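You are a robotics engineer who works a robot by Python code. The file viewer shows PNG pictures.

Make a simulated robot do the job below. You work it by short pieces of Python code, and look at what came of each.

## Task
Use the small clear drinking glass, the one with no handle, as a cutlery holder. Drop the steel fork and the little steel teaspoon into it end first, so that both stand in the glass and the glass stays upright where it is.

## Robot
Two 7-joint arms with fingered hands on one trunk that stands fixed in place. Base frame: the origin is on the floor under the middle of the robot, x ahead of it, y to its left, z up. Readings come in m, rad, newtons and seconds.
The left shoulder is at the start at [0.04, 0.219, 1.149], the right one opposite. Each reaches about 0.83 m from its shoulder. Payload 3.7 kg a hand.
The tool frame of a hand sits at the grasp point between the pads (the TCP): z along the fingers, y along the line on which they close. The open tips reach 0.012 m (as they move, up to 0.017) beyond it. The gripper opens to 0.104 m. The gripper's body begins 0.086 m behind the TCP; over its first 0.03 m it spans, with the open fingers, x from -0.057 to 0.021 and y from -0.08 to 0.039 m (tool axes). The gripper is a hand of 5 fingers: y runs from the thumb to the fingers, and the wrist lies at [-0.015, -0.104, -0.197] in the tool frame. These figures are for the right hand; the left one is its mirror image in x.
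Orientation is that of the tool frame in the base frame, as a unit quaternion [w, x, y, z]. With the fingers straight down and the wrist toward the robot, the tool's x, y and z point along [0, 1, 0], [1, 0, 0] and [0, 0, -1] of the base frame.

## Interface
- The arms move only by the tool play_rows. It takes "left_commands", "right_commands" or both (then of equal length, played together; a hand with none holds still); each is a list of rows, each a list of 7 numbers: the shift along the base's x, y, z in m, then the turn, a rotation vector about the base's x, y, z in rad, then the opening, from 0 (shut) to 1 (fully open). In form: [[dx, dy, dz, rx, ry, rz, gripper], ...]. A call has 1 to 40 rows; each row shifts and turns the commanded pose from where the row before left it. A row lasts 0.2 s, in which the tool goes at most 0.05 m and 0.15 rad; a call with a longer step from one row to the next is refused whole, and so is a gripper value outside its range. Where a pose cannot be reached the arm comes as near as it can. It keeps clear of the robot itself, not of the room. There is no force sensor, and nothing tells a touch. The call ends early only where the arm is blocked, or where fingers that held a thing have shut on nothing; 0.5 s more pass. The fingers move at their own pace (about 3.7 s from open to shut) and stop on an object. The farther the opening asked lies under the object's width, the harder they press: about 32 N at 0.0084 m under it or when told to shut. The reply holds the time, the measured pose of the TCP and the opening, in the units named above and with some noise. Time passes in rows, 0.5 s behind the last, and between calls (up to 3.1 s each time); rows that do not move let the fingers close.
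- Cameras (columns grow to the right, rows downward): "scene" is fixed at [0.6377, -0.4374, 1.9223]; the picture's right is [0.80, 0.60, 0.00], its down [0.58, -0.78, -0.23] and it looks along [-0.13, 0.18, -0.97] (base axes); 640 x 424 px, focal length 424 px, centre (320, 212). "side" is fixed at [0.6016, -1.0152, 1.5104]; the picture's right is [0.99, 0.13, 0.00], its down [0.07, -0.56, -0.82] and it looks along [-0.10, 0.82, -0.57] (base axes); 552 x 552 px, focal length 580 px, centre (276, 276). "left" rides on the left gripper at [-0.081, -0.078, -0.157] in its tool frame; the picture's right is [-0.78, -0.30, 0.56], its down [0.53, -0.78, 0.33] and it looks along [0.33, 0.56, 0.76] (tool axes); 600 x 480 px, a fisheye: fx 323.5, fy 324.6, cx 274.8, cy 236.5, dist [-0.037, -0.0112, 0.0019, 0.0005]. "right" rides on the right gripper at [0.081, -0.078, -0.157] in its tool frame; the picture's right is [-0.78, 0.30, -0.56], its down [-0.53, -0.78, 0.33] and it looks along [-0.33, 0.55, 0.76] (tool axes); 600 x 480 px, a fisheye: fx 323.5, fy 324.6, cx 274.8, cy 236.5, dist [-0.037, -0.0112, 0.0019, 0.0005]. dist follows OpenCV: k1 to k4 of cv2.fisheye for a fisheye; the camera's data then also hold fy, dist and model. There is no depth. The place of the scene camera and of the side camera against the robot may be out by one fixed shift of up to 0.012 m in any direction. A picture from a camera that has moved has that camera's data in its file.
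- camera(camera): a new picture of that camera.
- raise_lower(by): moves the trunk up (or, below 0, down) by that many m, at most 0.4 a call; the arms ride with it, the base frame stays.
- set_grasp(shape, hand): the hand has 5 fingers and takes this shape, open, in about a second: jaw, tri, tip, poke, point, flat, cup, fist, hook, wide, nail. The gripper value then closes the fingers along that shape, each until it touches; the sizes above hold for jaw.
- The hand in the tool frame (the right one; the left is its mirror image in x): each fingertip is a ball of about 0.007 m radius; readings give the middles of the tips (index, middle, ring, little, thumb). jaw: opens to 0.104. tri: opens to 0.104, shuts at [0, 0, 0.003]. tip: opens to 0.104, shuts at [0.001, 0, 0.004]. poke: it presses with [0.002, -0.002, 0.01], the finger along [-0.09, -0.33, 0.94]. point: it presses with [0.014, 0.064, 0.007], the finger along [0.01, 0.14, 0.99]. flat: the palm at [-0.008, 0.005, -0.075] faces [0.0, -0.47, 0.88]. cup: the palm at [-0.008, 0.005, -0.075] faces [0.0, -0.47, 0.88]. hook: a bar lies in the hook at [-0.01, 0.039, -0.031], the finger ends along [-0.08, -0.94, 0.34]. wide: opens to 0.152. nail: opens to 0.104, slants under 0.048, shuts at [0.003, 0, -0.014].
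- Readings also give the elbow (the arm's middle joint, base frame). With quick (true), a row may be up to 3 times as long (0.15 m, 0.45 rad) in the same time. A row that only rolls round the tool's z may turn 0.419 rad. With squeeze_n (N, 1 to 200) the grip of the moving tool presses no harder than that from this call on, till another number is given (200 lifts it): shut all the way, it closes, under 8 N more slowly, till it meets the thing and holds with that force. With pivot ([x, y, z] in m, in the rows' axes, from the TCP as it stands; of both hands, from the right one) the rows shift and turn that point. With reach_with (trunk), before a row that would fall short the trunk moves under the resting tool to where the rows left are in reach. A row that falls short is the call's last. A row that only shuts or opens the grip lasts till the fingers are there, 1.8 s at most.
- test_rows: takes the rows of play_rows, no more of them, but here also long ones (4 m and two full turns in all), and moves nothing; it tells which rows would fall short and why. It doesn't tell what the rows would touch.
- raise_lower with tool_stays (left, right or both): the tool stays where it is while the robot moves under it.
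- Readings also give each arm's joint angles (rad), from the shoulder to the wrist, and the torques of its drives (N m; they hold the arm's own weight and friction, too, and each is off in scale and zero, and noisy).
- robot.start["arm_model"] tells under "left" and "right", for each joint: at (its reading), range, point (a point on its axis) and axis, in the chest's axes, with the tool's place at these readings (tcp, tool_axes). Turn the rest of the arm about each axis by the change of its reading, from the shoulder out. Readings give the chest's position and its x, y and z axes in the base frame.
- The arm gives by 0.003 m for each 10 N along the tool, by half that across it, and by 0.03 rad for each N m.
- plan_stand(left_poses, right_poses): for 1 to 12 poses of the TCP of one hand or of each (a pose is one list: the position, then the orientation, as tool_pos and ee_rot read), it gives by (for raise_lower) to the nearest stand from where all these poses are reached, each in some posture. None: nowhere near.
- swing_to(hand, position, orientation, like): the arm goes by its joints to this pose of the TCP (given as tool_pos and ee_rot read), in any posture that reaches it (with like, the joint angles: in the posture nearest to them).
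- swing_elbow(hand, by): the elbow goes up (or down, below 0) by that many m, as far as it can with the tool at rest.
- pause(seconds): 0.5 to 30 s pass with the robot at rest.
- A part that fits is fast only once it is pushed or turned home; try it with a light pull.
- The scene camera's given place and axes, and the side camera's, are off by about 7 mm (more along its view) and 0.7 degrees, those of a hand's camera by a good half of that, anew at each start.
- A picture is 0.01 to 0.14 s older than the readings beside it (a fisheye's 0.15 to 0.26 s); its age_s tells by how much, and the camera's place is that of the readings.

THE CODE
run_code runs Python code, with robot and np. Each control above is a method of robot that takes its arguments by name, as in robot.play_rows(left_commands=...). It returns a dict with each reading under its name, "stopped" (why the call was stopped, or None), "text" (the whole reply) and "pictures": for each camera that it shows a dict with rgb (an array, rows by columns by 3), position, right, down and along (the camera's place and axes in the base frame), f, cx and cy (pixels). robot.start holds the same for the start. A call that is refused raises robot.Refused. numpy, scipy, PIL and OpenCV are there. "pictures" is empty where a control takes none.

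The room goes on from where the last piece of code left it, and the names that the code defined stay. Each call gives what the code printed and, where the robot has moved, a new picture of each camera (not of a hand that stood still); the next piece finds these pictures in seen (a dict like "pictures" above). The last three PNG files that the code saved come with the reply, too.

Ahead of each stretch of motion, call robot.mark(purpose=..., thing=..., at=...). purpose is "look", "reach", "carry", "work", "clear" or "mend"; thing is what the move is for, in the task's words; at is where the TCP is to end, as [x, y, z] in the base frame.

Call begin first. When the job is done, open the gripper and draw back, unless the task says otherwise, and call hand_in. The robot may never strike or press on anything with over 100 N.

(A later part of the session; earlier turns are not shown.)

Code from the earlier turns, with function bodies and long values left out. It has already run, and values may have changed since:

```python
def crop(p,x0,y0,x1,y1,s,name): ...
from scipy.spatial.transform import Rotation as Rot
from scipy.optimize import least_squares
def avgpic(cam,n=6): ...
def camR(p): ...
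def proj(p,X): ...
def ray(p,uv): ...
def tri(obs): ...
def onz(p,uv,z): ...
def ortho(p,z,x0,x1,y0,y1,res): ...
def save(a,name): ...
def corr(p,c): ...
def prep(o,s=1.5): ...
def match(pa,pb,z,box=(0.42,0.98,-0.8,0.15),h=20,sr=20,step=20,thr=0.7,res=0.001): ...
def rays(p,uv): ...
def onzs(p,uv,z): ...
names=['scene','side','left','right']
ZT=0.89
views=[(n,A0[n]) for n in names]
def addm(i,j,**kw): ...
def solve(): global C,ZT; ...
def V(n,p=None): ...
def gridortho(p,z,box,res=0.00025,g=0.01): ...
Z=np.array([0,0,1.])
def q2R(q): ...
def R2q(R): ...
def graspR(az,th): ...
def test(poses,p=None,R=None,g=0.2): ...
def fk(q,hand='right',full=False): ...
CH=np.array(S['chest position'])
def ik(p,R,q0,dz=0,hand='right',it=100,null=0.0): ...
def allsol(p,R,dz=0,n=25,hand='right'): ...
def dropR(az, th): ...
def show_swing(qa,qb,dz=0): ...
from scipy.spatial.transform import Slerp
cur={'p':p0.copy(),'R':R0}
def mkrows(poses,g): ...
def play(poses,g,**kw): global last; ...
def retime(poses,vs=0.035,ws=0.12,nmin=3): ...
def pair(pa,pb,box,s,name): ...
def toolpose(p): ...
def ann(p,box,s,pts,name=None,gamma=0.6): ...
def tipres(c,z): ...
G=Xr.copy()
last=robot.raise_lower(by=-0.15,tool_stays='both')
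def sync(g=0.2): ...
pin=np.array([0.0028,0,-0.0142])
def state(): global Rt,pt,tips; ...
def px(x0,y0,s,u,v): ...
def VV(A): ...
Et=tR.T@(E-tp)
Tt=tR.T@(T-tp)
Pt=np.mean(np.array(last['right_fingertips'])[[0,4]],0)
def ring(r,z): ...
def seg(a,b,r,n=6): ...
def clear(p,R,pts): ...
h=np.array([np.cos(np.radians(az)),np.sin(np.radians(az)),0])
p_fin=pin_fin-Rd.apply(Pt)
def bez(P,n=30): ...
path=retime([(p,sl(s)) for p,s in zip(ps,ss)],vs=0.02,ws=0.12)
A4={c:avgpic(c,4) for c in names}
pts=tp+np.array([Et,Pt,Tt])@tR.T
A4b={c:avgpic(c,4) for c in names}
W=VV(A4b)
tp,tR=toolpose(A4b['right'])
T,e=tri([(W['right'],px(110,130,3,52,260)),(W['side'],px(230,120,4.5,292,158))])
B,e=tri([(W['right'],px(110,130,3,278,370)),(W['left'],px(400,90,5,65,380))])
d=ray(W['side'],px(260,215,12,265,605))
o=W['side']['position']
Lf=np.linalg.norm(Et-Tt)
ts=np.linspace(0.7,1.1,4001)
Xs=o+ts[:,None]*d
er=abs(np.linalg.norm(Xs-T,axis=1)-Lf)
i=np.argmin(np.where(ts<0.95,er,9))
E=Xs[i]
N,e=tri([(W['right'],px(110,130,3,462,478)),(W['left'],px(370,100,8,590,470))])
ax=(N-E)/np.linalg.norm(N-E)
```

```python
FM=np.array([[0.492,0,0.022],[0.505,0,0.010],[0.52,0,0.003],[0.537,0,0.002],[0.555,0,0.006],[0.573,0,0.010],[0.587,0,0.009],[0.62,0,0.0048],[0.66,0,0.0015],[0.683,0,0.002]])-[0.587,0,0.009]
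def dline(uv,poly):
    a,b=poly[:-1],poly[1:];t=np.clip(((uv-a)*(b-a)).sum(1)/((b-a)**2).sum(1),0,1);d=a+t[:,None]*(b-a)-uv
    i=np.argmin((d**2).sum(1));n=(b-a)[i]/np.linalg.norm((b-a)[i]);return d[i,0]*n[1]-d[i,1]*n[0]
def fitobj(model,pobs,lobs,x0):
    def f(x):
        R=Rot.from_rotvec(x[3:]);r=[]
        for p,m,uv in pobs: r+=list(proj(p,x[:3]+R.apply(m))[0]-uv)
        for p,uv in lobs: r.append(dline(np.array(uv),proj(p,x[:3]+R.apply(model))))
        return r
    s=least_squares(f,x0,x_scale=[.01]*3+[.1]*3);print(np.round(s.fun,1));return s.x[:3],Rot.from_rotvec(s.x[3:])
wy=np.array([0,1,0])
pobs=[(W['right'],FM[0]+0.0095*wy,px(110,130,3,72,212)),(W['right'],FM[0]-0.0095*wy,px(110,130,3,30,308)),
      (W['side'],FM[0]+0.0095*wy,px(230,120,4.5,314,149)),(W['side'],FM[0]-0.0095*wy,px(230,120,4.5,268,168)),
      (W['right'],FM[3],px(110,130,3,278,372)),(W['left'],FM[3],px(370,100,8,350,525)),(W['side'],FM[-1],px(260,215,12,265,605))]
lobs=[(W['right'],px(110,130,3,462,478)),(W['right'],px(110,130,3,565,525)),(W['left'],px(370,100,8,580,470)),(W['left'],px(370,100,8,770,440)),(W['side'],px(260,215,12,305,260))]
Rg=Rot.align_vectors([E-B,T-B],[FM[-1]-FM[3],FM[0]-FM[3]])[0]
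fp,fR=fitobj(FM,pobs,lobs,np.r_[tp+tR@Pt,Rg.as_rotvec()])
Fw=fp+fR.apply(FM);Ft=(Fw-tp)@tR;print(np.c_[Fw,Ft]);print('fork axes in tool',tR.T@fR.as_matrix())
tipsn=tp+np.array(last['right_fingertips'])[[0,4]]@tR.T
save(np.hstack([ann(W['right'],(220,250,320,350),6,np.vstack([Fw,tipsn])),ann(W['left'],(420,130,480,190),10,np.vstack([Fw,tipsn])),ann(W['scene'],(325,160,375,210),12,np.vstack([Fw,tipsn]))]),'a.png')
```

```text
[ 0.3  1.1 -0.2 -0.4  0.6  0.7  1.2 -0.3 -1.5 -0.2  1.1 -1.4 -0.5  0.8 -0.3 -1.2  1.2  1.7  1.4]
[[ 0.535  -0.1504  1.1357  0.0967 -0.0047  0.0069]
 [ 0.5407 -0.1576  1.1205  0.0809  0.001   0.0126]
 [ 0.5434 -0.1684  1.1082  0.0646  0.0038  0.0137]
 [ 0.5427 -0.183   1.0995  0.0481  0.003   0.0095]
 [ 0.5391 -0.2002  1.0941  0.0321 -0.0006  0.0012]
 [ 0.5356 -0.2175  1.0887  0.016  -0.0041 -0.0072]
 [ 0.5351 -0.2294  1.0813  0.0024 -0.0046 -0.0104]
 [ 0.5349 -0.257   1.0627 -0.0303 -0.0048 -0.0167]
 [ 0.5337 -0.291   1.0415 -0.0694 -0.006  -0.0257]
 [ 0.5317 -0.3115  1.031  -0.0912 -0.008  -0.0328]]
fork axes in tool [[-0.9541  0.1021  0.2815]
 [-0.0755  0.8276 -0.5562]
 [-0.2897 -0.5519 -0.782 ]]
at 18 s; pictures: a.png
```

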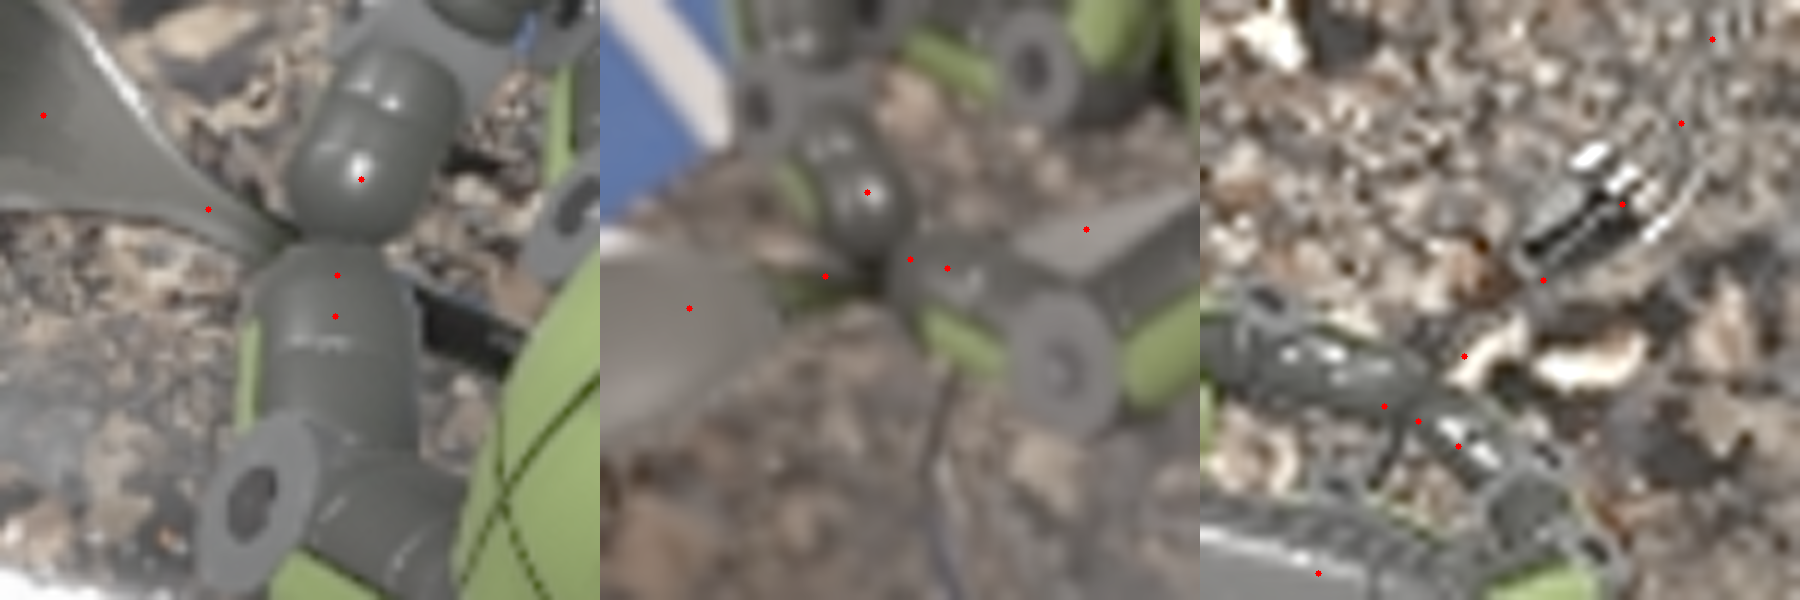

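```python
HAND=np.array(seg([0.004,0.007,-0.014],[0.007,0.04,-0.04],0.009)+seg([0.007,0.04,-0.04],[0.012,0.028,-0.085],0.011)+
 seg([0.003,-0.01,-0.015],[0.001,-0.04,-0.02],0.01)+seg([0.001,-0.04,-0.02],[0.005,-0.04,-0.09],0.014)+
 seg([-0.009,-0.002,-0.04],[-0.01,0.022,-0.04],0.008)+seg([-0.026,-0.004,-0.046],[-0.027,0.018,-0.043],0.008)+
 seg([-0.036,-0.006,-0.054],[-0.041,0.009,-0.048],0.008)+seg([-0.036,-0.006,-0.054],[-0.037,-0.006,-0.071],0.007)+seg([-0.041,0.009,-0.048],[-0.048,0.018,-0.09],0.0095,10)+
 seg([-0.045,0.018,-0.092],[-0.035,-0.03,-0.13],0.013)+seg([-0.015,-0.05,-0.13],[-0.015,-0.104,-0.197],0.04)+[np.r_[0.081,-0.078,-0.157,0.025]])
Pt2=Ft[6];Et2=Ft[-1]
path=[]
for dep,hh,zz in zip([40,32.5,25,21,20,20],[0.041,0.041,0.040,0.036,0.031,0.028],[0.102,0.096,0.085,0.068,0.051,0.042]):
    R=dropR(90,dep);p=G+hh*h+zz*Z+[0.001,0,0]-R.apply(Pt2);path.append((p,R))
    o=[]
    for cr in [0,10]:
        e=Pt2+Rot.from_rotvec([0,-np.radians(cr),0]).apply(Et2-Pt2)
        o+=[p+R.apply(e)-G,clear(p,R,np.array(seg(Pt2,e,0.003,20)))[:1]]
    print(clear(p,R,HAND),*o)
t=robot.test_rows(right_commands=mkrows(path,0))['text'];print(t)
if 'every row is in reach' in t and clear(*path[-1],HAND)[0]>0.002:
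    robot.mark(purpose='carry',thing='steel fork',at=[float(v) for v in path[-1][0]])
    play(path,0.0)
    A5={c:avgpic(c,2) for c in names};W=VV(A5);tp,tR=toolpose(A5['right']);print(tp)
    pts=np.vstack([tp+Ft@tR.T,ring(0.038,G[2])[::2]])
    ann(W['right'],(100,160,420,440),3,pts,'a.png')
    ann(W['side'],(240,170,350,350),6,pts,'b.png',0.8)
    ann(W['left'],(390,110,530,250),7,pts,'c.png')
```

```text
[0.0839 0.1944 0.1907 0.1728] [-0.0024 -0.0363  0.0447] [0.0407] [-0.0024 -0.045   0.059 ] [0.0554]
[0.0711 0.1929 0.2114 0.1595] [-0.0024 -0.0281  0.0291] [0.0267] [-0.0024 -0.0387  0.0421] [0.0381]
[0.0539 0.1913 0.2282 0.1415] [-0.0024 -0.0198  0.0096] [0.0165] [-0.0024 -0.032   0.0212] [0.018]
[0.0333 0.192  0.2441 0.1209] [-0.0024 -0.0184 -0.0113] [0.0147] [-0.0024 -0.0313 -0.0007] [0.0025]
[0.0148 0.1951 0.2605 0.103 ] [-0.0024 -0.022  -0.0293] [0.0099] [-0.0024 -0.0351 -0.0189] [-0.0025]
[0.0055 0.1976 0.2694 0.094 ] [-0.0024 -0.025  -0.0383] [0.0063] [-0.0024 -0.0381 -0.0279] [-0.0023]
every row is in reach
right fingertips at the last pose, as now bent (base frame): [[0.548, -0.244, 1.023], [0.542, -0.291, 1.026], [0.54, -0.302, 1.012], [0.538, -0.312, 1.003], [0.534, -0.245, 1.021]]
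stopped None cmd [ 0.5445 -0.2327  1.0132] rot err [0.077  0.3584 0.0532]
time: 19.9
right_tool_pos: [0.5432, -0.2332, 1.0144]
right_ee_rot: [-0.408, 0.58, 0.578, 0.404]
right_width: 0.0
right_shape: nail
right_fingertips: [[0.0049, 0.0039, -0.0136], [-0.0079, -0.002, -0.0587], [-0.0255, -0.0044, -0.0647], [-0.037, -0.0061, -0.0709], [0.0032, -0.0103, -0.0141]]
right_joint angles: [-1.0, 1.951, 1.049, 1.604, 2.824, -0.607, 0.232]
right_joint torques: [10.1, 6.07, 8.63, -1.55, 0.75, 0.3, -0.08]
right_elbow: [0.1568, -0.5062, 1.0645]
right joints allow a turn about the tool's z of: [1.745, 0.0]
trunk travel left (down, up): [-0.236, 0.235]
chest position: [0.001, -0.0018, 0.9995]
chest axes: [[1.0, 0.0, -0.001], [0.0, 1.0, 0.0022], [0.001, -0.0022, 1.0]]
[ 0.5443 -0.234   1.0162]
at 20 s; pictures: scene, right, side, a.png, b.png, c.png
```

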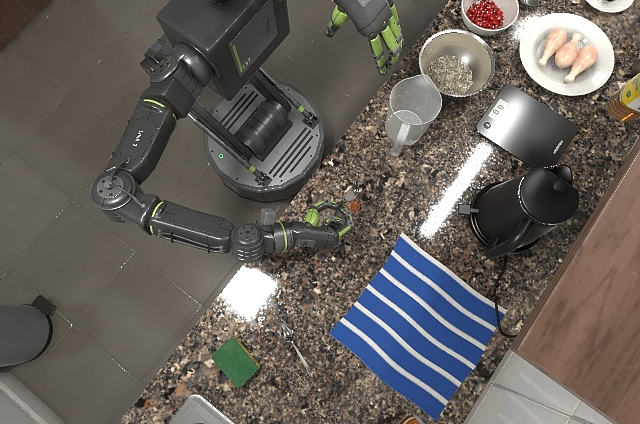

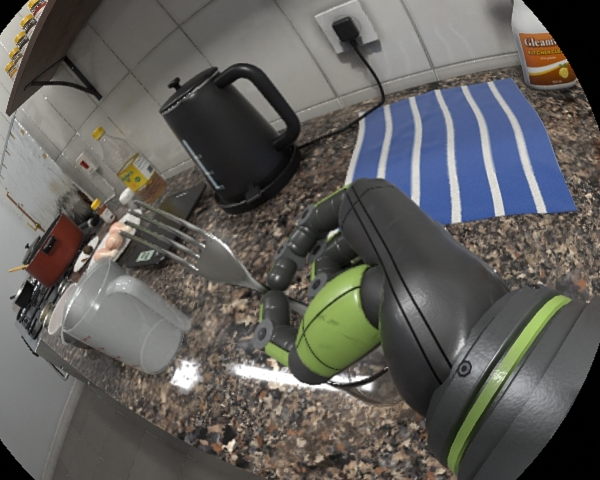

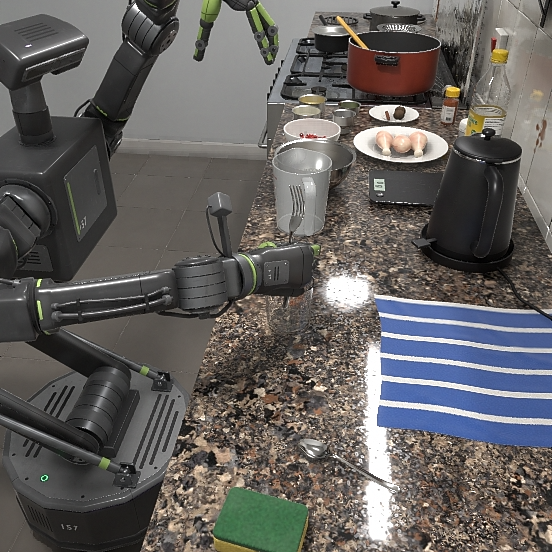

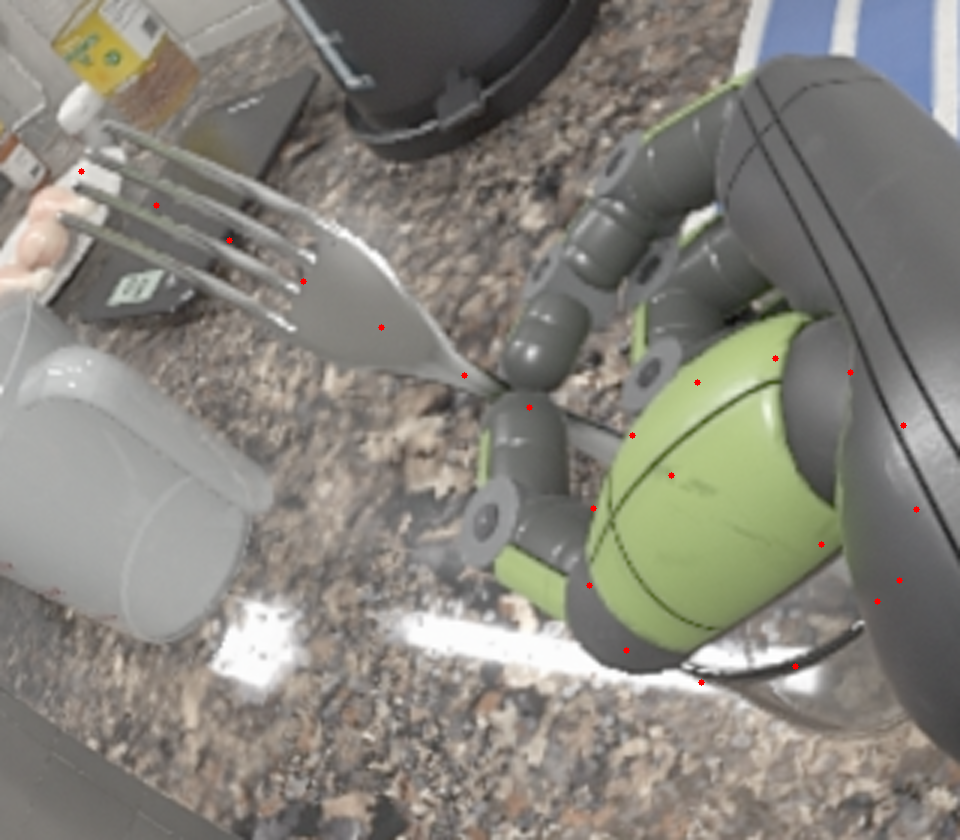

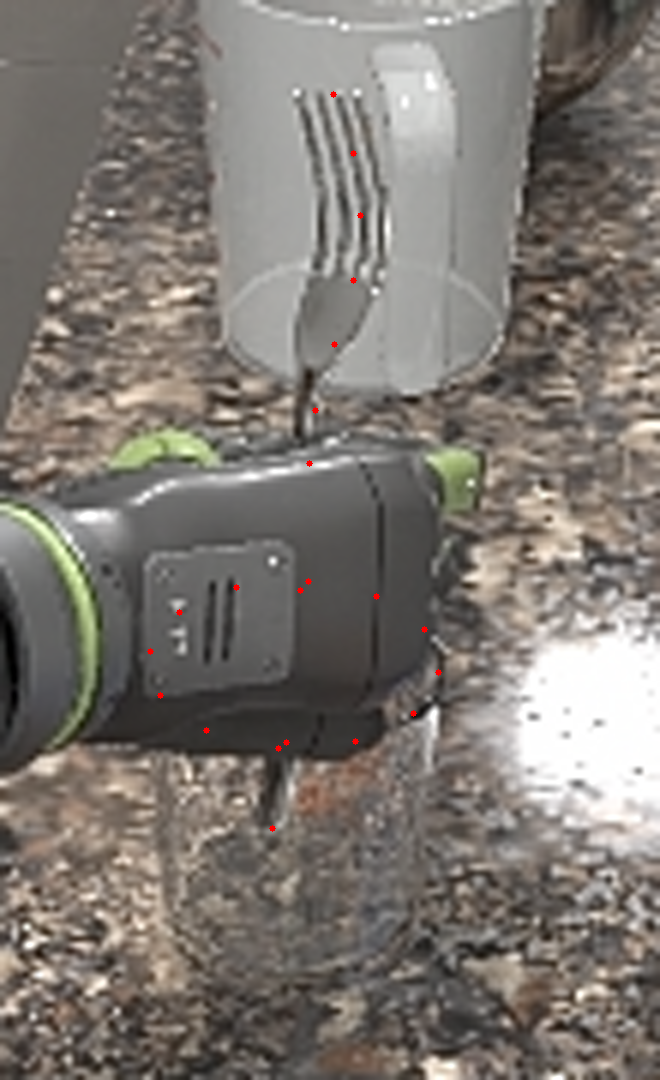

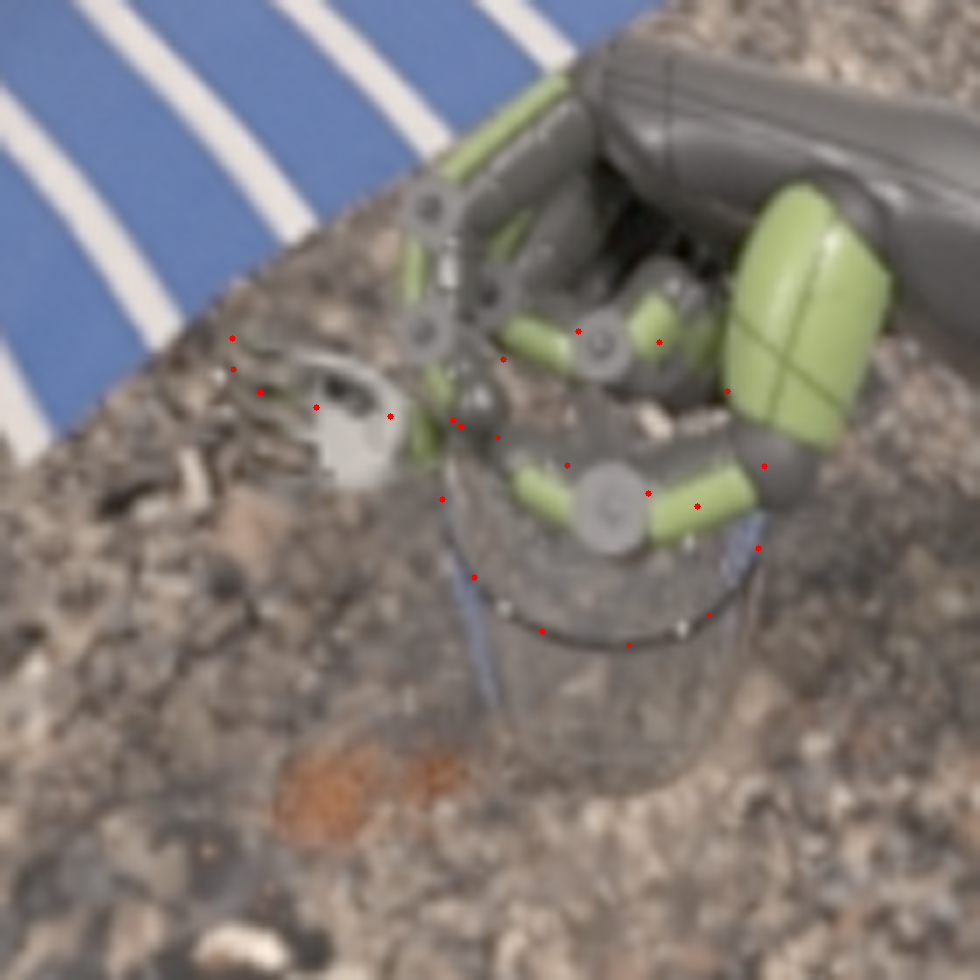

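```python
robot.mark(purpose='clear',thing='steel fork',at=[float(v) for v in cur['p']])
play([(cur['p'],cur['R'])],0.3)
A6={c:avgpic(c,3) for c in names};W=VV(A6)
pts=ring(0.038,G[2])[::2]
ann(W['right'],(130,200,430,440),3,pts,'a.png')
ann(W['side'],(240,190,350,350),6,pts,'b.png',0.8)
ann(W['left'],(390,110,530,250),7,pts,'c.png');
```

```text
stopped None cmd [ 0.5445 -0.2327  1.0132] rot err [0.077  0.2655 0.1859]
time: 21.4
right_tool_pos: [0.5436, -0.2332, 1.014]
right_ee_rot: [-0.408, 0.579, 0.579, 0.404]
right_width: 0.0312
right_shape: nail
right_fingertips: [[0.0018, 0.0227, -0.0131], [-0.0083, -0.0036, -0.0476], [-0.025, -0.0065, -0.0563], [-0.0374, -0.0078, -0.0646], [0.0022, -0.0238, -0.0154]]
right_joint angles: [-1.002, 1.951, 1.049, 1.6, 2.826, -0.607, 0.23]
right_joint torques: [10.25, 5.62, 8.3, -1.3, 0.59, 0.35, -0.05]
right_elbow: [0.1568, -0.5062, 1.0645]
right joints allow a turn about the tool's z of: [1.745, 0.0]
trunk travel left (down, up): [-0.236, 0.235]
chest position: [0.001, -0.0018, 0.9995]
chest axes: [[1.0, 0.0, -0.001], [0.0, 1.0, 0.0022], [0.001, -0.0022, 1.0]]
at 21 s; pictures: scene, right, side, a.png, b.png, c.png
```

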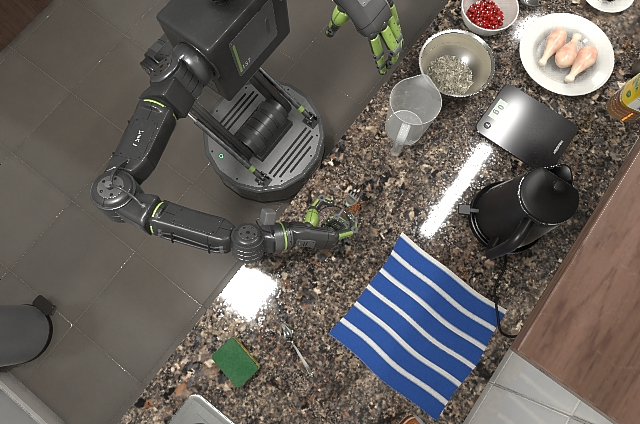

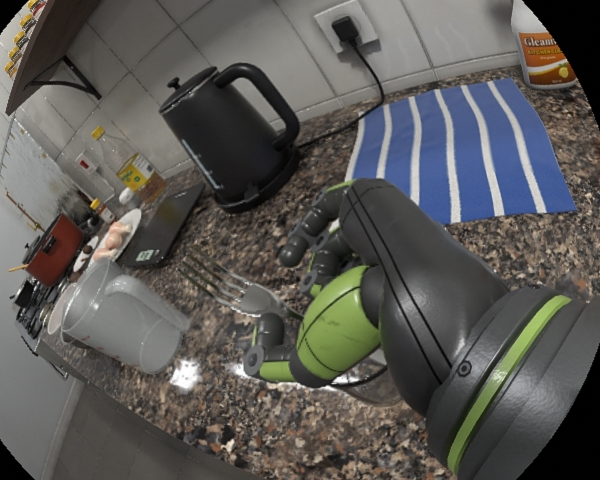

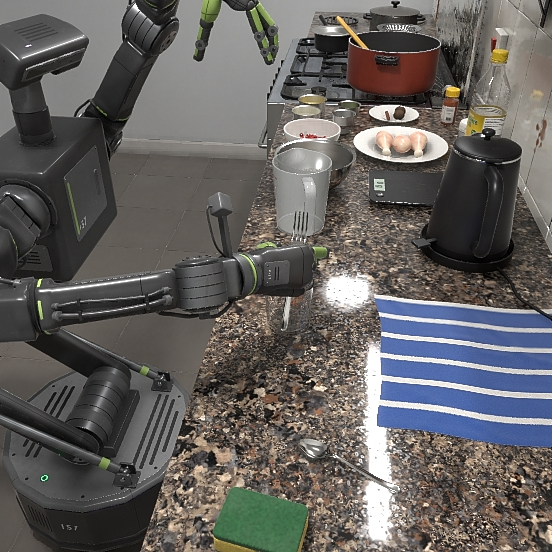

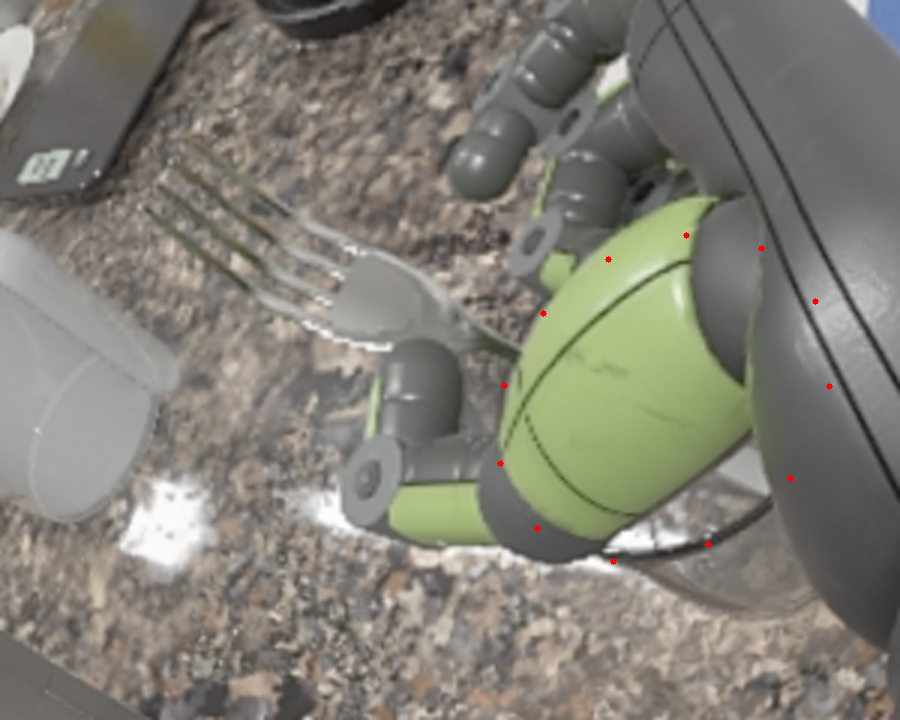

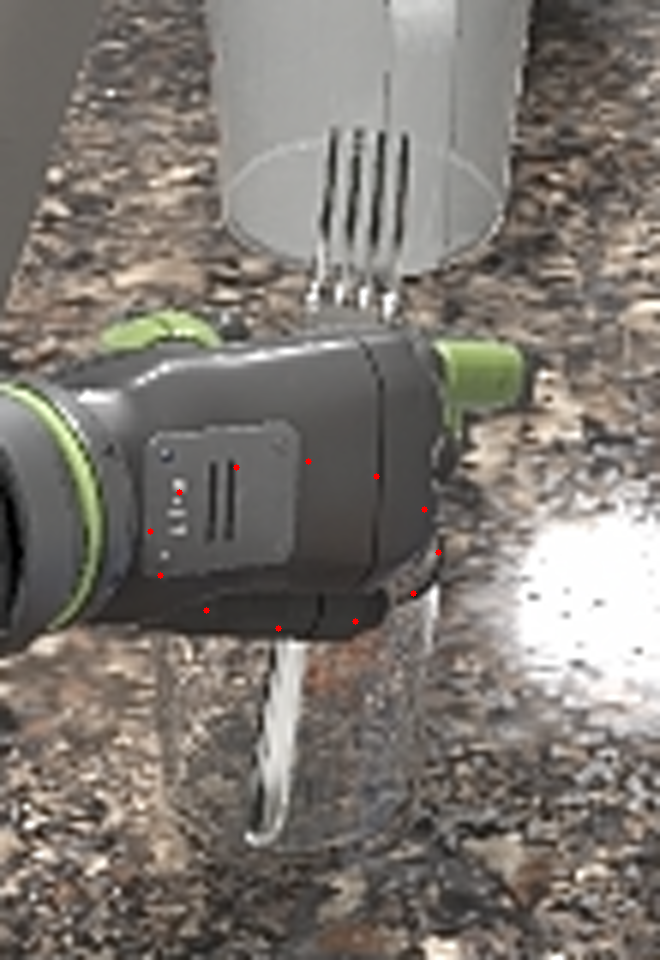

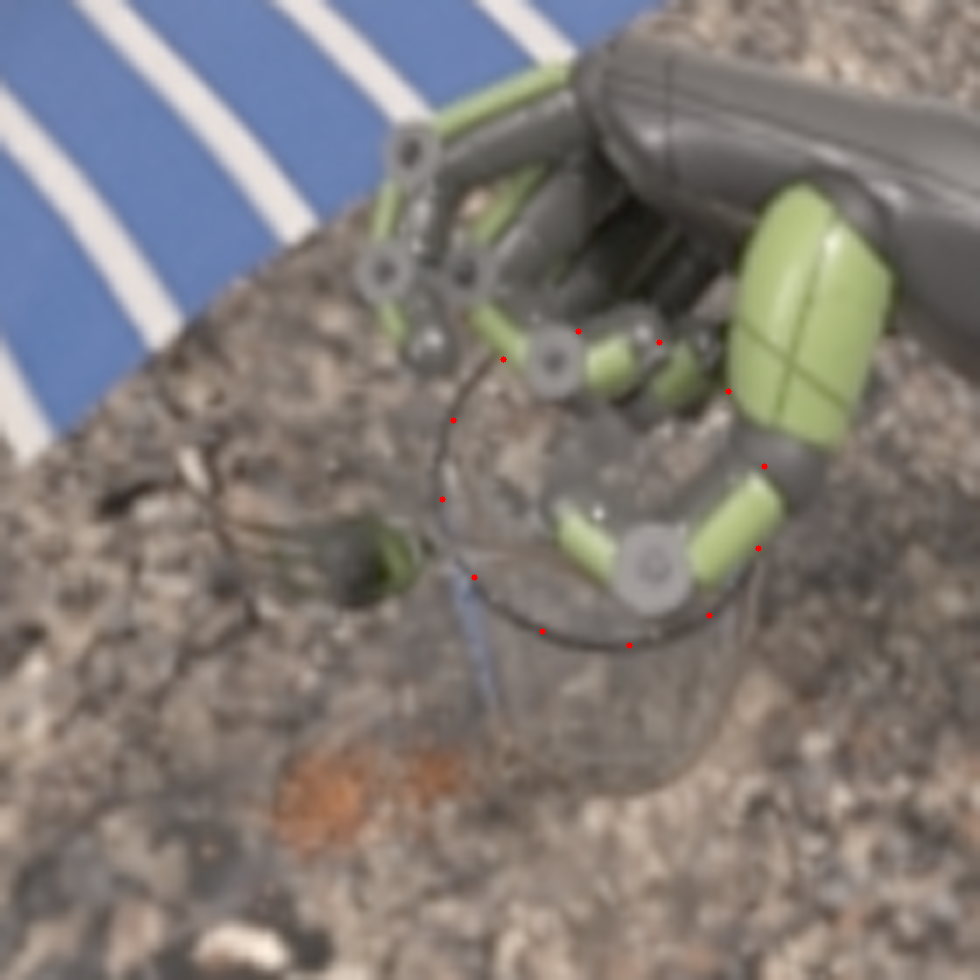

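```python
save(np.vstack([gridortho(V(n),ZT,(0.56,0.72,-0.585,-0.495),res=0.00016) for n in ['scene','side']]),'a.png')
print('fork end',onz(W['side'],px(240,190,6,263,840),ZT+0.008)-G,onz(W['side'],px(240,190,6,263,840),ZT+0.012)-G)
T,e=tri([(W['right'],px(130,200,3,165,172)),(W['side'],px(240,190,6,370,130))]);print('tines',T,e)
np.set_printoptions(precision=3)
qn=np.array(last['right_joint angles']);DZ=-0.1484
Rs=graspR(-21,36);ps_pre=np.array([0.629,-0.539,ZT+0.075])-Rs.apply(pin)+[-0.015,0.005,0]
qs,e,el=ik(ps_pre,Rs,[1.6,0.85,-0.7,0.5,1.56,-1.36,-1.92],DZ,it=200,null=0.2);print(qs,e,el)
pc=cur['p']+[-0.04,-0.10,0.06];Rc=dropR(80,35)
qc,e,el=ik(pc,Rc,qn,DZ,it=30,null=0.2);print(qc,e,el)
show_swing(qc,qs,DZ)
```

```text
fork end [-0.0046 -0.0254 -0.0814] [-0.0041 -0.0301 -0.0774]
tines [ 0.5498 -0.1851  1.0537] [array([-0.8, -0.5]), array([-0. ,  0.4])]
[ 1.623  0.88  -0.843  0.513  1.606 -1.446 -1.813] 4.9473423708140666e-11 [ 0.253 -0.454  1.025]
[-0.482  1.833  0.821  1.581  2.325 -0.897  0.626] 1.1176810270139514e-11 [ 0.097 -0.521  1.079]
0.0 [ 0.504 -0.333  1.074] wrist [ 0.372 -0.482  1.175] cam [ 0.413 -0.4    1.231] el [ 0.097 -0.521  1.08 ] z [ 0.143  0.806 -0.575]
0.1 [ 0.498 -0.422  1.072] wrist [ 0.343 -0.547  1.173] cam [ 0.382 -0.46   1.221] el [ 0.073 -0.53   1.059] z [ 0.275  0.699 -0.66 ]
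0.2 [ 0.486 -0.498  1.053] wrist [ 0.318 -0.603  1.155] cam [ 0.355 -0.51   1.194] el [ 0.06  -0.535  1.032] z [ 0.364  0.59  -0.721]
0.3 [ 0.478 -0.555  1.02 ] wrist [ 0.303 -0.646  1.125] cam [ 0.338 -0.549  1.153] el [ 0.059 -0.536  1.003] z [ 0.409  0.49  -0.77 ]
0.4 [ 0.478 -0.59   0.979] wrist [ 0.303 -0.675  1.089] cam [ 0.333 -0.573  1.105] el [ 0.071 -0.534  0.976] z [ 0.42   0.402 -0.814]
0.5 [ 0.49  -0.605  0.938] wrist [ 0.319 -0.688  1.056] cam [ 0.34  -0.583  1.058] el [ 0.094 -0.529  0.955] z [ 0.41   0.32  -0.854]
0.6 [ 0.512 -0.602  0.906] wrist [ 0.349 -0.688  1.033] cam [ 0.357 -0.581  1.019] el [ 0.125 -0.52   0.944] z [ 0.397  0.236 -0.887]
0.7 [ 0.542 -0.588  0.889] wrist [ 0.388 -0.675  1.026] cam [ 0.38  -0.573  0.994] el [ 0.16  -0.508  0.945] z [ 0.396  0.139 -0.908]
0.8 [ 0.573 -0.569  0.891] wrist [ 0.429 -0.654  1.038] cam [ 0.406 -0.563  0.986] el [ 0.196 -0.493  0.96 ] z [ 0.42   0.028 -0.907]
0.9 [ 0.602 -0.551  0.912] wrist [ 0.465 -0.627  1.071] cam [ 0.43  -0.556  0.999] el [ 0.229 -0.475  0.987] z [ 0.473 -0.093 -0.876]
1.0 [ 0.624 -0.538  0.954] wrist [ 0.49  -0.598  1.123] cam [ 0.449 -0.554  1.034] el [ 0.253 -0.454  1.026] z [ 0.549 -0.212 -0.808]
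at 21 s; pictures: a.png
```

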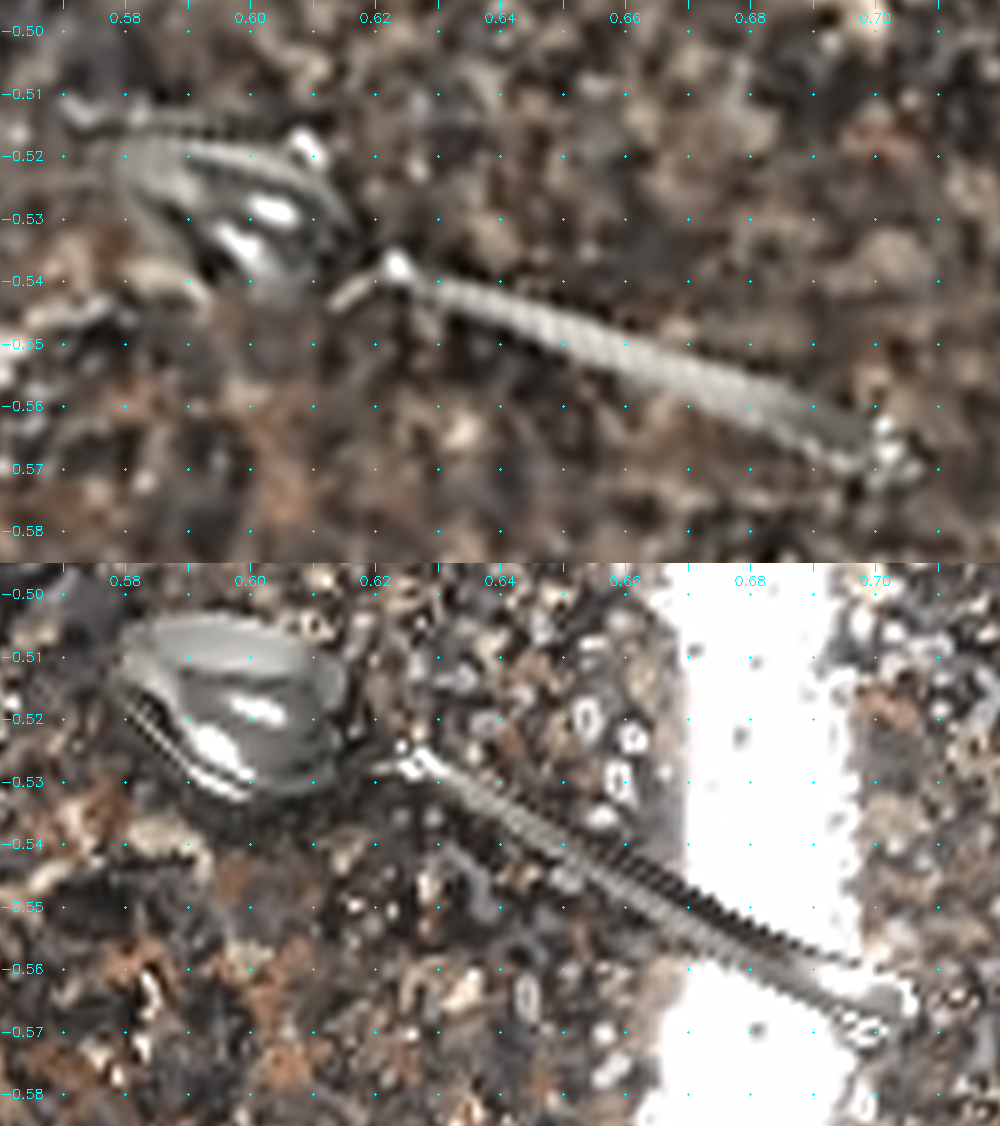

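```python
pc=cur['p']+[-0.03,-0.085,0.065];Rc=dropR(80,32)
qc,e,el=ik(pc,Rc,qn,DZ,it=30,null=0.2);print(qc,e,el)
def search(qc):
    best=[]
    xa=fk(qc)[0]
    for tgt in [[0.50,-0.48,1.07],[0.53,-0.50,1.05],[0.56,-0.51,1.03],[0.56,-0.51,1.06]]:
        for j1,j3 in [(1.2,-0.6),(1.6,-1.0),(1.9,-1.4),(2.2,-1.7),(2.5,-2.0)]:
            q,e,el=ik(np.array(tgt),Rs,[j1,1.2,j3,1.1,1.9,-1.4,-1.6],DZ,it=60)
            xs=np.array([fk(qc+(q-qc)*s)[0] for s in np.linspace(0,1,21)])+CH+DZ*Z
            print(tgt,q,round(e,4),'minz',xs[:,2].min().round(3),'len',np.linalg.norm(np.diff(xs,axis=0),axis=1).sum().round(3),'miny',xs[:,1].min().round(3))
search(qc)
```

```text
[-0.533  1.858  0.848  1.584  2.371 -0.835  0.636] 1.2887685900475844e-10 [ 0.105 -0.519  1.083]
[0.5, -0.48, 1.07] [ 1.579  1.167 -0.638  1.266  1.651 -1.675 -1.263] 0.0 minz 1.019 len 0.298 miny -0.504
[0.5, -0.48, 1.07] [ 1.792  1.24  -0.989  1.266  1.796 -1.563 -1.28 ] 0.0 minz 1.017 len 0.288 miny -0.496
[0.5, -0.48, 1.07] [ 2.04   1.273 -1.345  1.266  1.913 -1.477 -1.305] 0.0 minz 1.012 len 0.288 miny -0.488
[0.5, -0.48, 1.07] [ 2.26   1.277 -1.649  1.266  2.006 -1.413 -1.332] 0.0 minz 1.006 len 0.295 miny -0.481
[0.5, -0.48, 1.07] [ 2.474  1.263 -1.948  1.266  2.102 -1.351 -1.365] 0.0 minz 0.999 len 0.308 miny -0.48
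[0.53, -0.5, 1.05] [ 1.586  1.117 -0.682  1.115  1.62  -1.634 -1.384] 0.0 minz 0.998 len 0.346 miny -0.53
[0.53, -0.5, 1.05] [ 1.765  1.182 -1.011  1.115  1.78  -1.53  -1.398] 0.0 minz 0.994 len 0.335 miny -0.52
[0.53, -0.5, 1.05] [ 1.984  1.215 -1.361  1.115  1.924 -1.441 -1.423] 0.0 minz 0.988 len 0.334 miny -0.51
[0.53, -0.5, 1.05] [ 2.181  1.219 -1.662  1.115  2.041 -1.373 -1.453] 0.0 minz 0.981 len 0.341 miny -0.5
[0.53, -0.5, 1.05] [ 2.37   1.203 -1.955  1.115  2.162 -1.309 -1.492] 0.0 minz 0.971 len 0.356 miny -0.5
[0.56, -0.51, 1.03] [ 1.589  1.05  -0.705  0.974  1.582 -1.594 -1.482] 0.0 minz 0.974 len 0.401 miny -0.551
[0.56, -0.51, 1.03] [ 1.74   1.111 -1.025  0.974  1.764 -1.494 -1.493] 0.0 minz 0.97 len 0.387 miny -0.538
[0.56, -0.51, 1.03] [ 1.932  1.143 -1.373  0.974  1.939 -1.402 -1.519] 0.0 minz 0.962 len 0.384 miny -0.526
[0.56, -0.51, 1.03] [ 2.104  1.147 -1.672  0.974  2.084 -1.333 -1.553] 0.0 minz 0.953 len 0.392 miny -0.515
[0.56, -0.51, 1.03] [ 2.265  1.13  -1.956  0.974  2.231 -1.27  -1.596] 0.0 minz 0.941 len 0.408 miny -0.51
[0.56, -0.51, 1.06] [ 1.705  0.993 -0.721  0.878  1.528 -1.658 -1.496] 0.0 minz 0.982 len 0.431 miny -0.56
[0.56, -0.51, 1.06] [ 1.831  1.048 -1.021  0.878  1.717 -1.565 -1.501] 0.0 minz 0.978 len 0.417 miny -0.547
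[0.56, -0.51, 1.06] [ 1.998  1.081 -1.363  0.878  1.911 -1.474 -1.524] 0.0 minz 0.968 len 0.414 miny -0.532
[0.56, -0.51, 1.06] [ 2.152  1.085 -1.661  0.878  2.074 -1.402 -1.556] 0.0 minz 0.958 len 0.422 miny -0.52
[0.56, -0.51, 1.06] [ 2.296  1.069 -1.943  0.878  2.236 -1.339 -1.599] 0.0 minz 0.946 len 0.44 miny -0.51
at 21 s; pictures: none, as the robot has not moved
```

```python
pc=cur['p']+[-0.03,-0.10,0.07];Rc=dropR(75,32)
sl=Slerp([0,1],Rot.concatenate([cur['R'],Rc]))
ps=bez([cur['p'],cur['p']+[0,-0.025,0.055],pc],12)
path=retime([(p,sl(s)) for p,s in zip(ps,np.linspace(0,1,13)[1:]**1.5)],vs=0.03)
for p,R in path: print(p,clear(p,R,HAND))
t=robot.test_rows(right_commands=mkrows(path,0.16))['text'];print(t)
assert 'every row is in reach' in t
robot.mark(purpose='clear',thing='steel fork',at=[float(v) for v in pc])
play(path,[0.3,0.3]+[0.16]*(len(path)-2))
qc=np.array(last['right_joint angles'])
tgt=np.array([0.515,-0.49,1.045])
qs,e,el=ik(tgt,Rs,[1.6,1.2,-0.9,1.2,1.8,-1.5,-1.35],DZ,it=60);print(qs,e)
cl=[]
for s in np.linspace(0,1,15):
    x,T_=fk(qc+(qs-qc)*s);x=x+CH+DZ*Z;cl.append(clear(x,Rot.from_matrix(T_),HAND));print(x,cl[-1])
if np.min(cl)>0.04:
    robot.mark(purpose='reach',thing='little steel teaspoon',at=[0.638,-0.543,0.888])
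    last=robot.swing_to(hand='right',position=[float(v) for v in tgt],orientation=R2q(Rs),like=[float(v) for v in qs]);print(last['text'])
    cur['p']=tgt.copy();cur['R']=Rs;sync(0.16)
```

```text
[ 0.544 -0.237  1.021] [0.013 0.202 0.266 0.102]
[ 0.543 -0.246  1.036] [0.027 0.213 0.26  0.118]
[ 0.539 -0.264  1.054] [0.051 0.234 0.258 0.138]
[ 0.532 -0.286  1.068] [0.075 0.257 0.263 0.155]
[ 0.524 -0.309  1.077] [0.099 0.282 0.274 0.167]
[ 0.518 -0.325  1.081] [0.109 0.298 0.283 0.174]
[ 0.515 -0.333  1.083] [0.113 0.306 0.288 0.177]
every row is in reach
right fingertips at the last pose, as now bent (base frame): [[0.534, -0.348, 1.092], [0.499, -0.375, 1.102], [0.492, -0.39, 1.092], [0.487, -0.402, 1.086], [0.488, -0.338, 1.093]]
stopped None cmd [ 0.515 -0.333  1.083] rot err [0.268 0.419 0.104]
time: 23.4
right_tool_pos: [0.5152, -0.3347, 1.082]
right_ee_rot: [-0.299, 0.694, 0.531, 0.383]
right_width: 0.0163
right_shape: nail
right_fingertips: [[0.0029, 0.016, -0.0127], [-0.0093, -0.0039, -0.0479], [-0.0251, -0.0073, -0.0549], [-0.0364, -0.008, -0.0615], [0.0028, -0.0163, -0.0142]]
right_joint angles: [-0.45, 1.838, 0.796, 1.609, 2.267, -0.826, 0.761]
right_joint torques: [7.46, 11.24, 8.05, -1.61, 0.45, 0.69, -0.09]
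right_elbow: [0.0953, -0.5213, 1.0791]
right joints allow a turn about the tool's z of: [1.92, -0.698]
trunk travel left (down, up): [-0.236, 0.235]
chest position: [0.0007, -0.002, 0.9995]
chest axes: [[1.0, 0.0, -0.0007], [0.0, 1.0, 0.0024], [0.0007, -0.0024, 1.0]]
[ 1.657  1.227 -0.887  1.235  1.764 -1.536 -1.334] 1.7579140586227128e-07
[ 0.515 -0.332  1.085] [0.115 0.305 0.286 0.179]
[ 0.504 -0.37   1.083] [0.13  0.342 0.318 0.184]
[ 0.492 -0.404  1.078] [0.149 0.376 0.337 0.184]
[ 0.481 -0.434  1.07 ] [0.168 0.404 0.353 0.174]
[ 0.473 -0.459  1.059] [0.183 0.427 0.368 0.161]
[ 0.466 -0.478  1.047] [0.194 0.444 0.382 0.148]
[ 0.463 -0.492  1.034] [0.201 0.456 0.393 0.135]
[ 0.463 -0.501  1.022] [0.204 0.46  0.402 0.123]
[ 0.466 -0.506  1.013] [0.203 0.456 0.41  0.113]
[ 0.472 -0.507  1.006] [0.194 0.448 0.415 0.107]
[ 0.48  -0.505  1.004] [0.183 0.438 0.419 0.106]
[ 0.489 -0.502  1.007] [0.172 0.426 0.418 0.111]
[ 0.499 -0.498  1.015] [0.163 0.415 0.405 0.121]
[ 0.508 -0.493  1.028] [0.158 0.406 0.392 0.138]
[ 0.515 -0.49   1.046] [0.157 0.4   0.38  0.159]
time: 27.9
left_tool_pos: [0.4236, -0.0468, 1.2563]
left_ee_rot: [-0.002, 0.707, 0.707, 0.0]
left_width: 0.1036
left_shape: jaw
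left_fingertips: [[-0.0061, 0.0577, 0.0031], [0.0105, 0.0586, 0.0036], [0.0276, 0.06, -0.0005], [0.043, 0.0568, -0.019], [0.0002, -0.059, 0.0017]]
left_joint angles: [2.52, -0.115, -1.363, 0.677, -1.508, 1.911, -2.306]
left_joint torques: [11.07, 4.19, 2.25, -2.55, -0.57, -0.62, 0.07]
left_elbow: [0.2179, 0.1636, 1.2539]
right_tool_pos: [0.5147, -0.4903, 1.044]
right_ee_rot: [0.303, 0.174, 0.936, -0.055]
right_width: 0.0162
right_shape: nail
right_fingertips: [[0.0029, 0.016, -0.0127], [-0.0093, -0.0039, -0.0479], [-0.0251, -0.0073, -0.0549], [-0.0364, -0.008, -0.0615], [0.0028, -0.0163, -0.0142]]
right_joint angles: [1.609, 1.206, -0.796, 1.241, 1.724, -1.567, -1.318]
right_joint torques: [9.25, -0.3, 5.95, 0.96, 0.51, 0.61, 0.0]
right_elbow: [0.1665, -0.5088, 1.0179]
trunk travel left (down, up): [-0.236, 0.235]
chest position: [0.0006, -0.0029, 0.9984]
chest axes: [[1.0, 0.0, -0.0009], [0.0, 1.0, 0.0025], [0.0009, -0.0025, 1.0]]
cmd [ 0.515 -0.49   1.045] was [ 0.515 -0.49   1.045] meas [0.5147, -0.4903, 1.044]
at 28 s; pictures: scene, right, side
```

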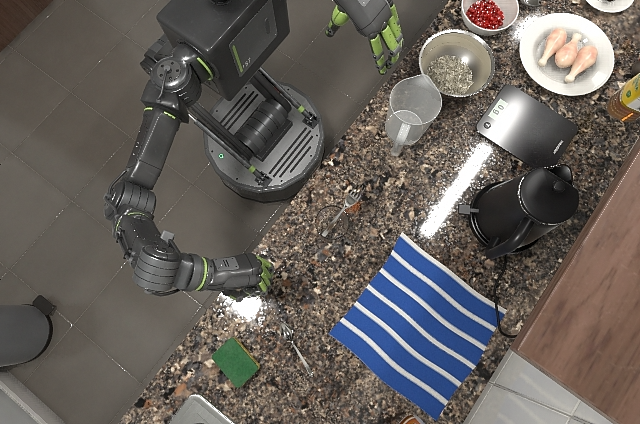

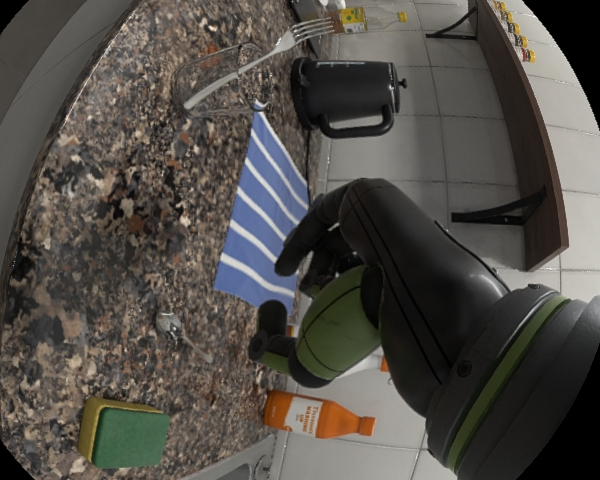

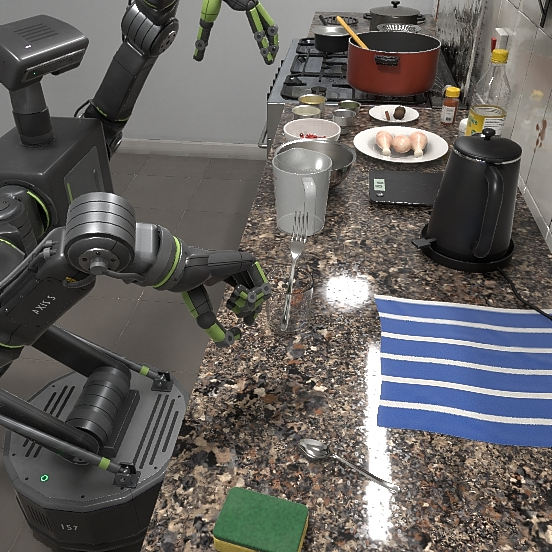

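```python
A7={c:avgpic(c,5) for c in names}
views.append(('right',A7['right']));k=len(views)-1
for j in [0,1]: addm(j,k,box=(0.41,0.8,-0.72,-0.25),thr=0.65,step=15)
solve();W=VV(A7)
np.set_printoptions(precision=4)
save(np.vstack([gridortho(p,ZT,(0.56,0.73,-0.58,-0.50),res=0.00018) for p in [V('scene'),V('side'),W['right']]]),'a.png')
for th in [30,32,34,36]:
    R=graspR(-21,th);p=np.array([0.628,-0.538,ZT+0.0105])-R.apply(pin)
    print(th,test([(p+[-0.01,0.004,0.04],R),(p,R)],cur['p'],cur['R'],0.16).split('\n')[0],ik(p,R,last['right_joint angles'],DZ)[:2])
```

```text
0 5 323
1 5 307
scene [-1.6  6.9 -2.6] [ 0.2  -0.3  -0.13] [2.  1.7 0.6]
side [ 7.9  2.8 -6. ] [-0.26  0.27  0.08] [0.8 0.6 0.6]
left [-0.7  1.1 -7. ] [ 0.   -0.04 -0.16] [0.5 0.5 0.6]
right [-0.1  2.1 -5.6] [0.37 0.58 0.03] [0.4 0.2 0.6]
z 0.8866523775557468 0.0006318020917258579 cost 187.17567689419712
0 1 [-0.01 -0.02] [0.08 0.11]
0 2 [-0.02 -0.12] [0.12 0.19]
0 3 [-0.08 -0.21] [0.15 0.63]
1 2 [-0.02 -0.11] [0.11 0.2 ]
1 3 [-0.06  0.02] [0.16 0.88]
2 3 [-0.08 -0.15] [0.13 0.53]
0 4 [ 0.02 -0.01] [0.13 0.32]
1 4 [ 0.01 -0.24] [0.21 0.27]
2 4 [0.07 0.07] [0.14 0.37]
3 4 [ 0.07 -0.39] [0.15 0.58]
0 5 [0.05 0.3 ] [0.09 0.3 ]
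1 5 [0.03 0.42] [0.08 0.43]
30 right hand would fall short: row 1, 2 (row 1: the arm is stretched; short by 0.005 m and 0.0 rad; no clear posture reaches the last pose from here; it does with the tool turned by [-0.192, -0.489, 0.0] rad about the base axes; with reach_with the robot looks for a place from which the rows are in reach) (array([ 1.711 ,  0.673 , -0.7383,  0.0349,  1.4222, -1.4451, -2.079 ]), np.float64(0.008812742668252741))
32 every row is in reach (array([ 1.6493,  0.7309, -0.9   ,  0.1311,  1.6326, -1.4118, -2.0324]), np.float64(0.00247761115603406))
34 every row is in reach (array([ 1.5811,  0.7968, -0.8869,  0.2926,  1.6655, -1.385 , -1.9741]), np.float64(5.2859307041892365e-06))
36 every row is in reach (array([ 1.5116,  0.8602, -0.8686,  0.4463,  1.6928, -1.343 , -1.9221]), np.float64(8.14421353298137e-06))
at 28 s; pictures: scene, side, a.png
```

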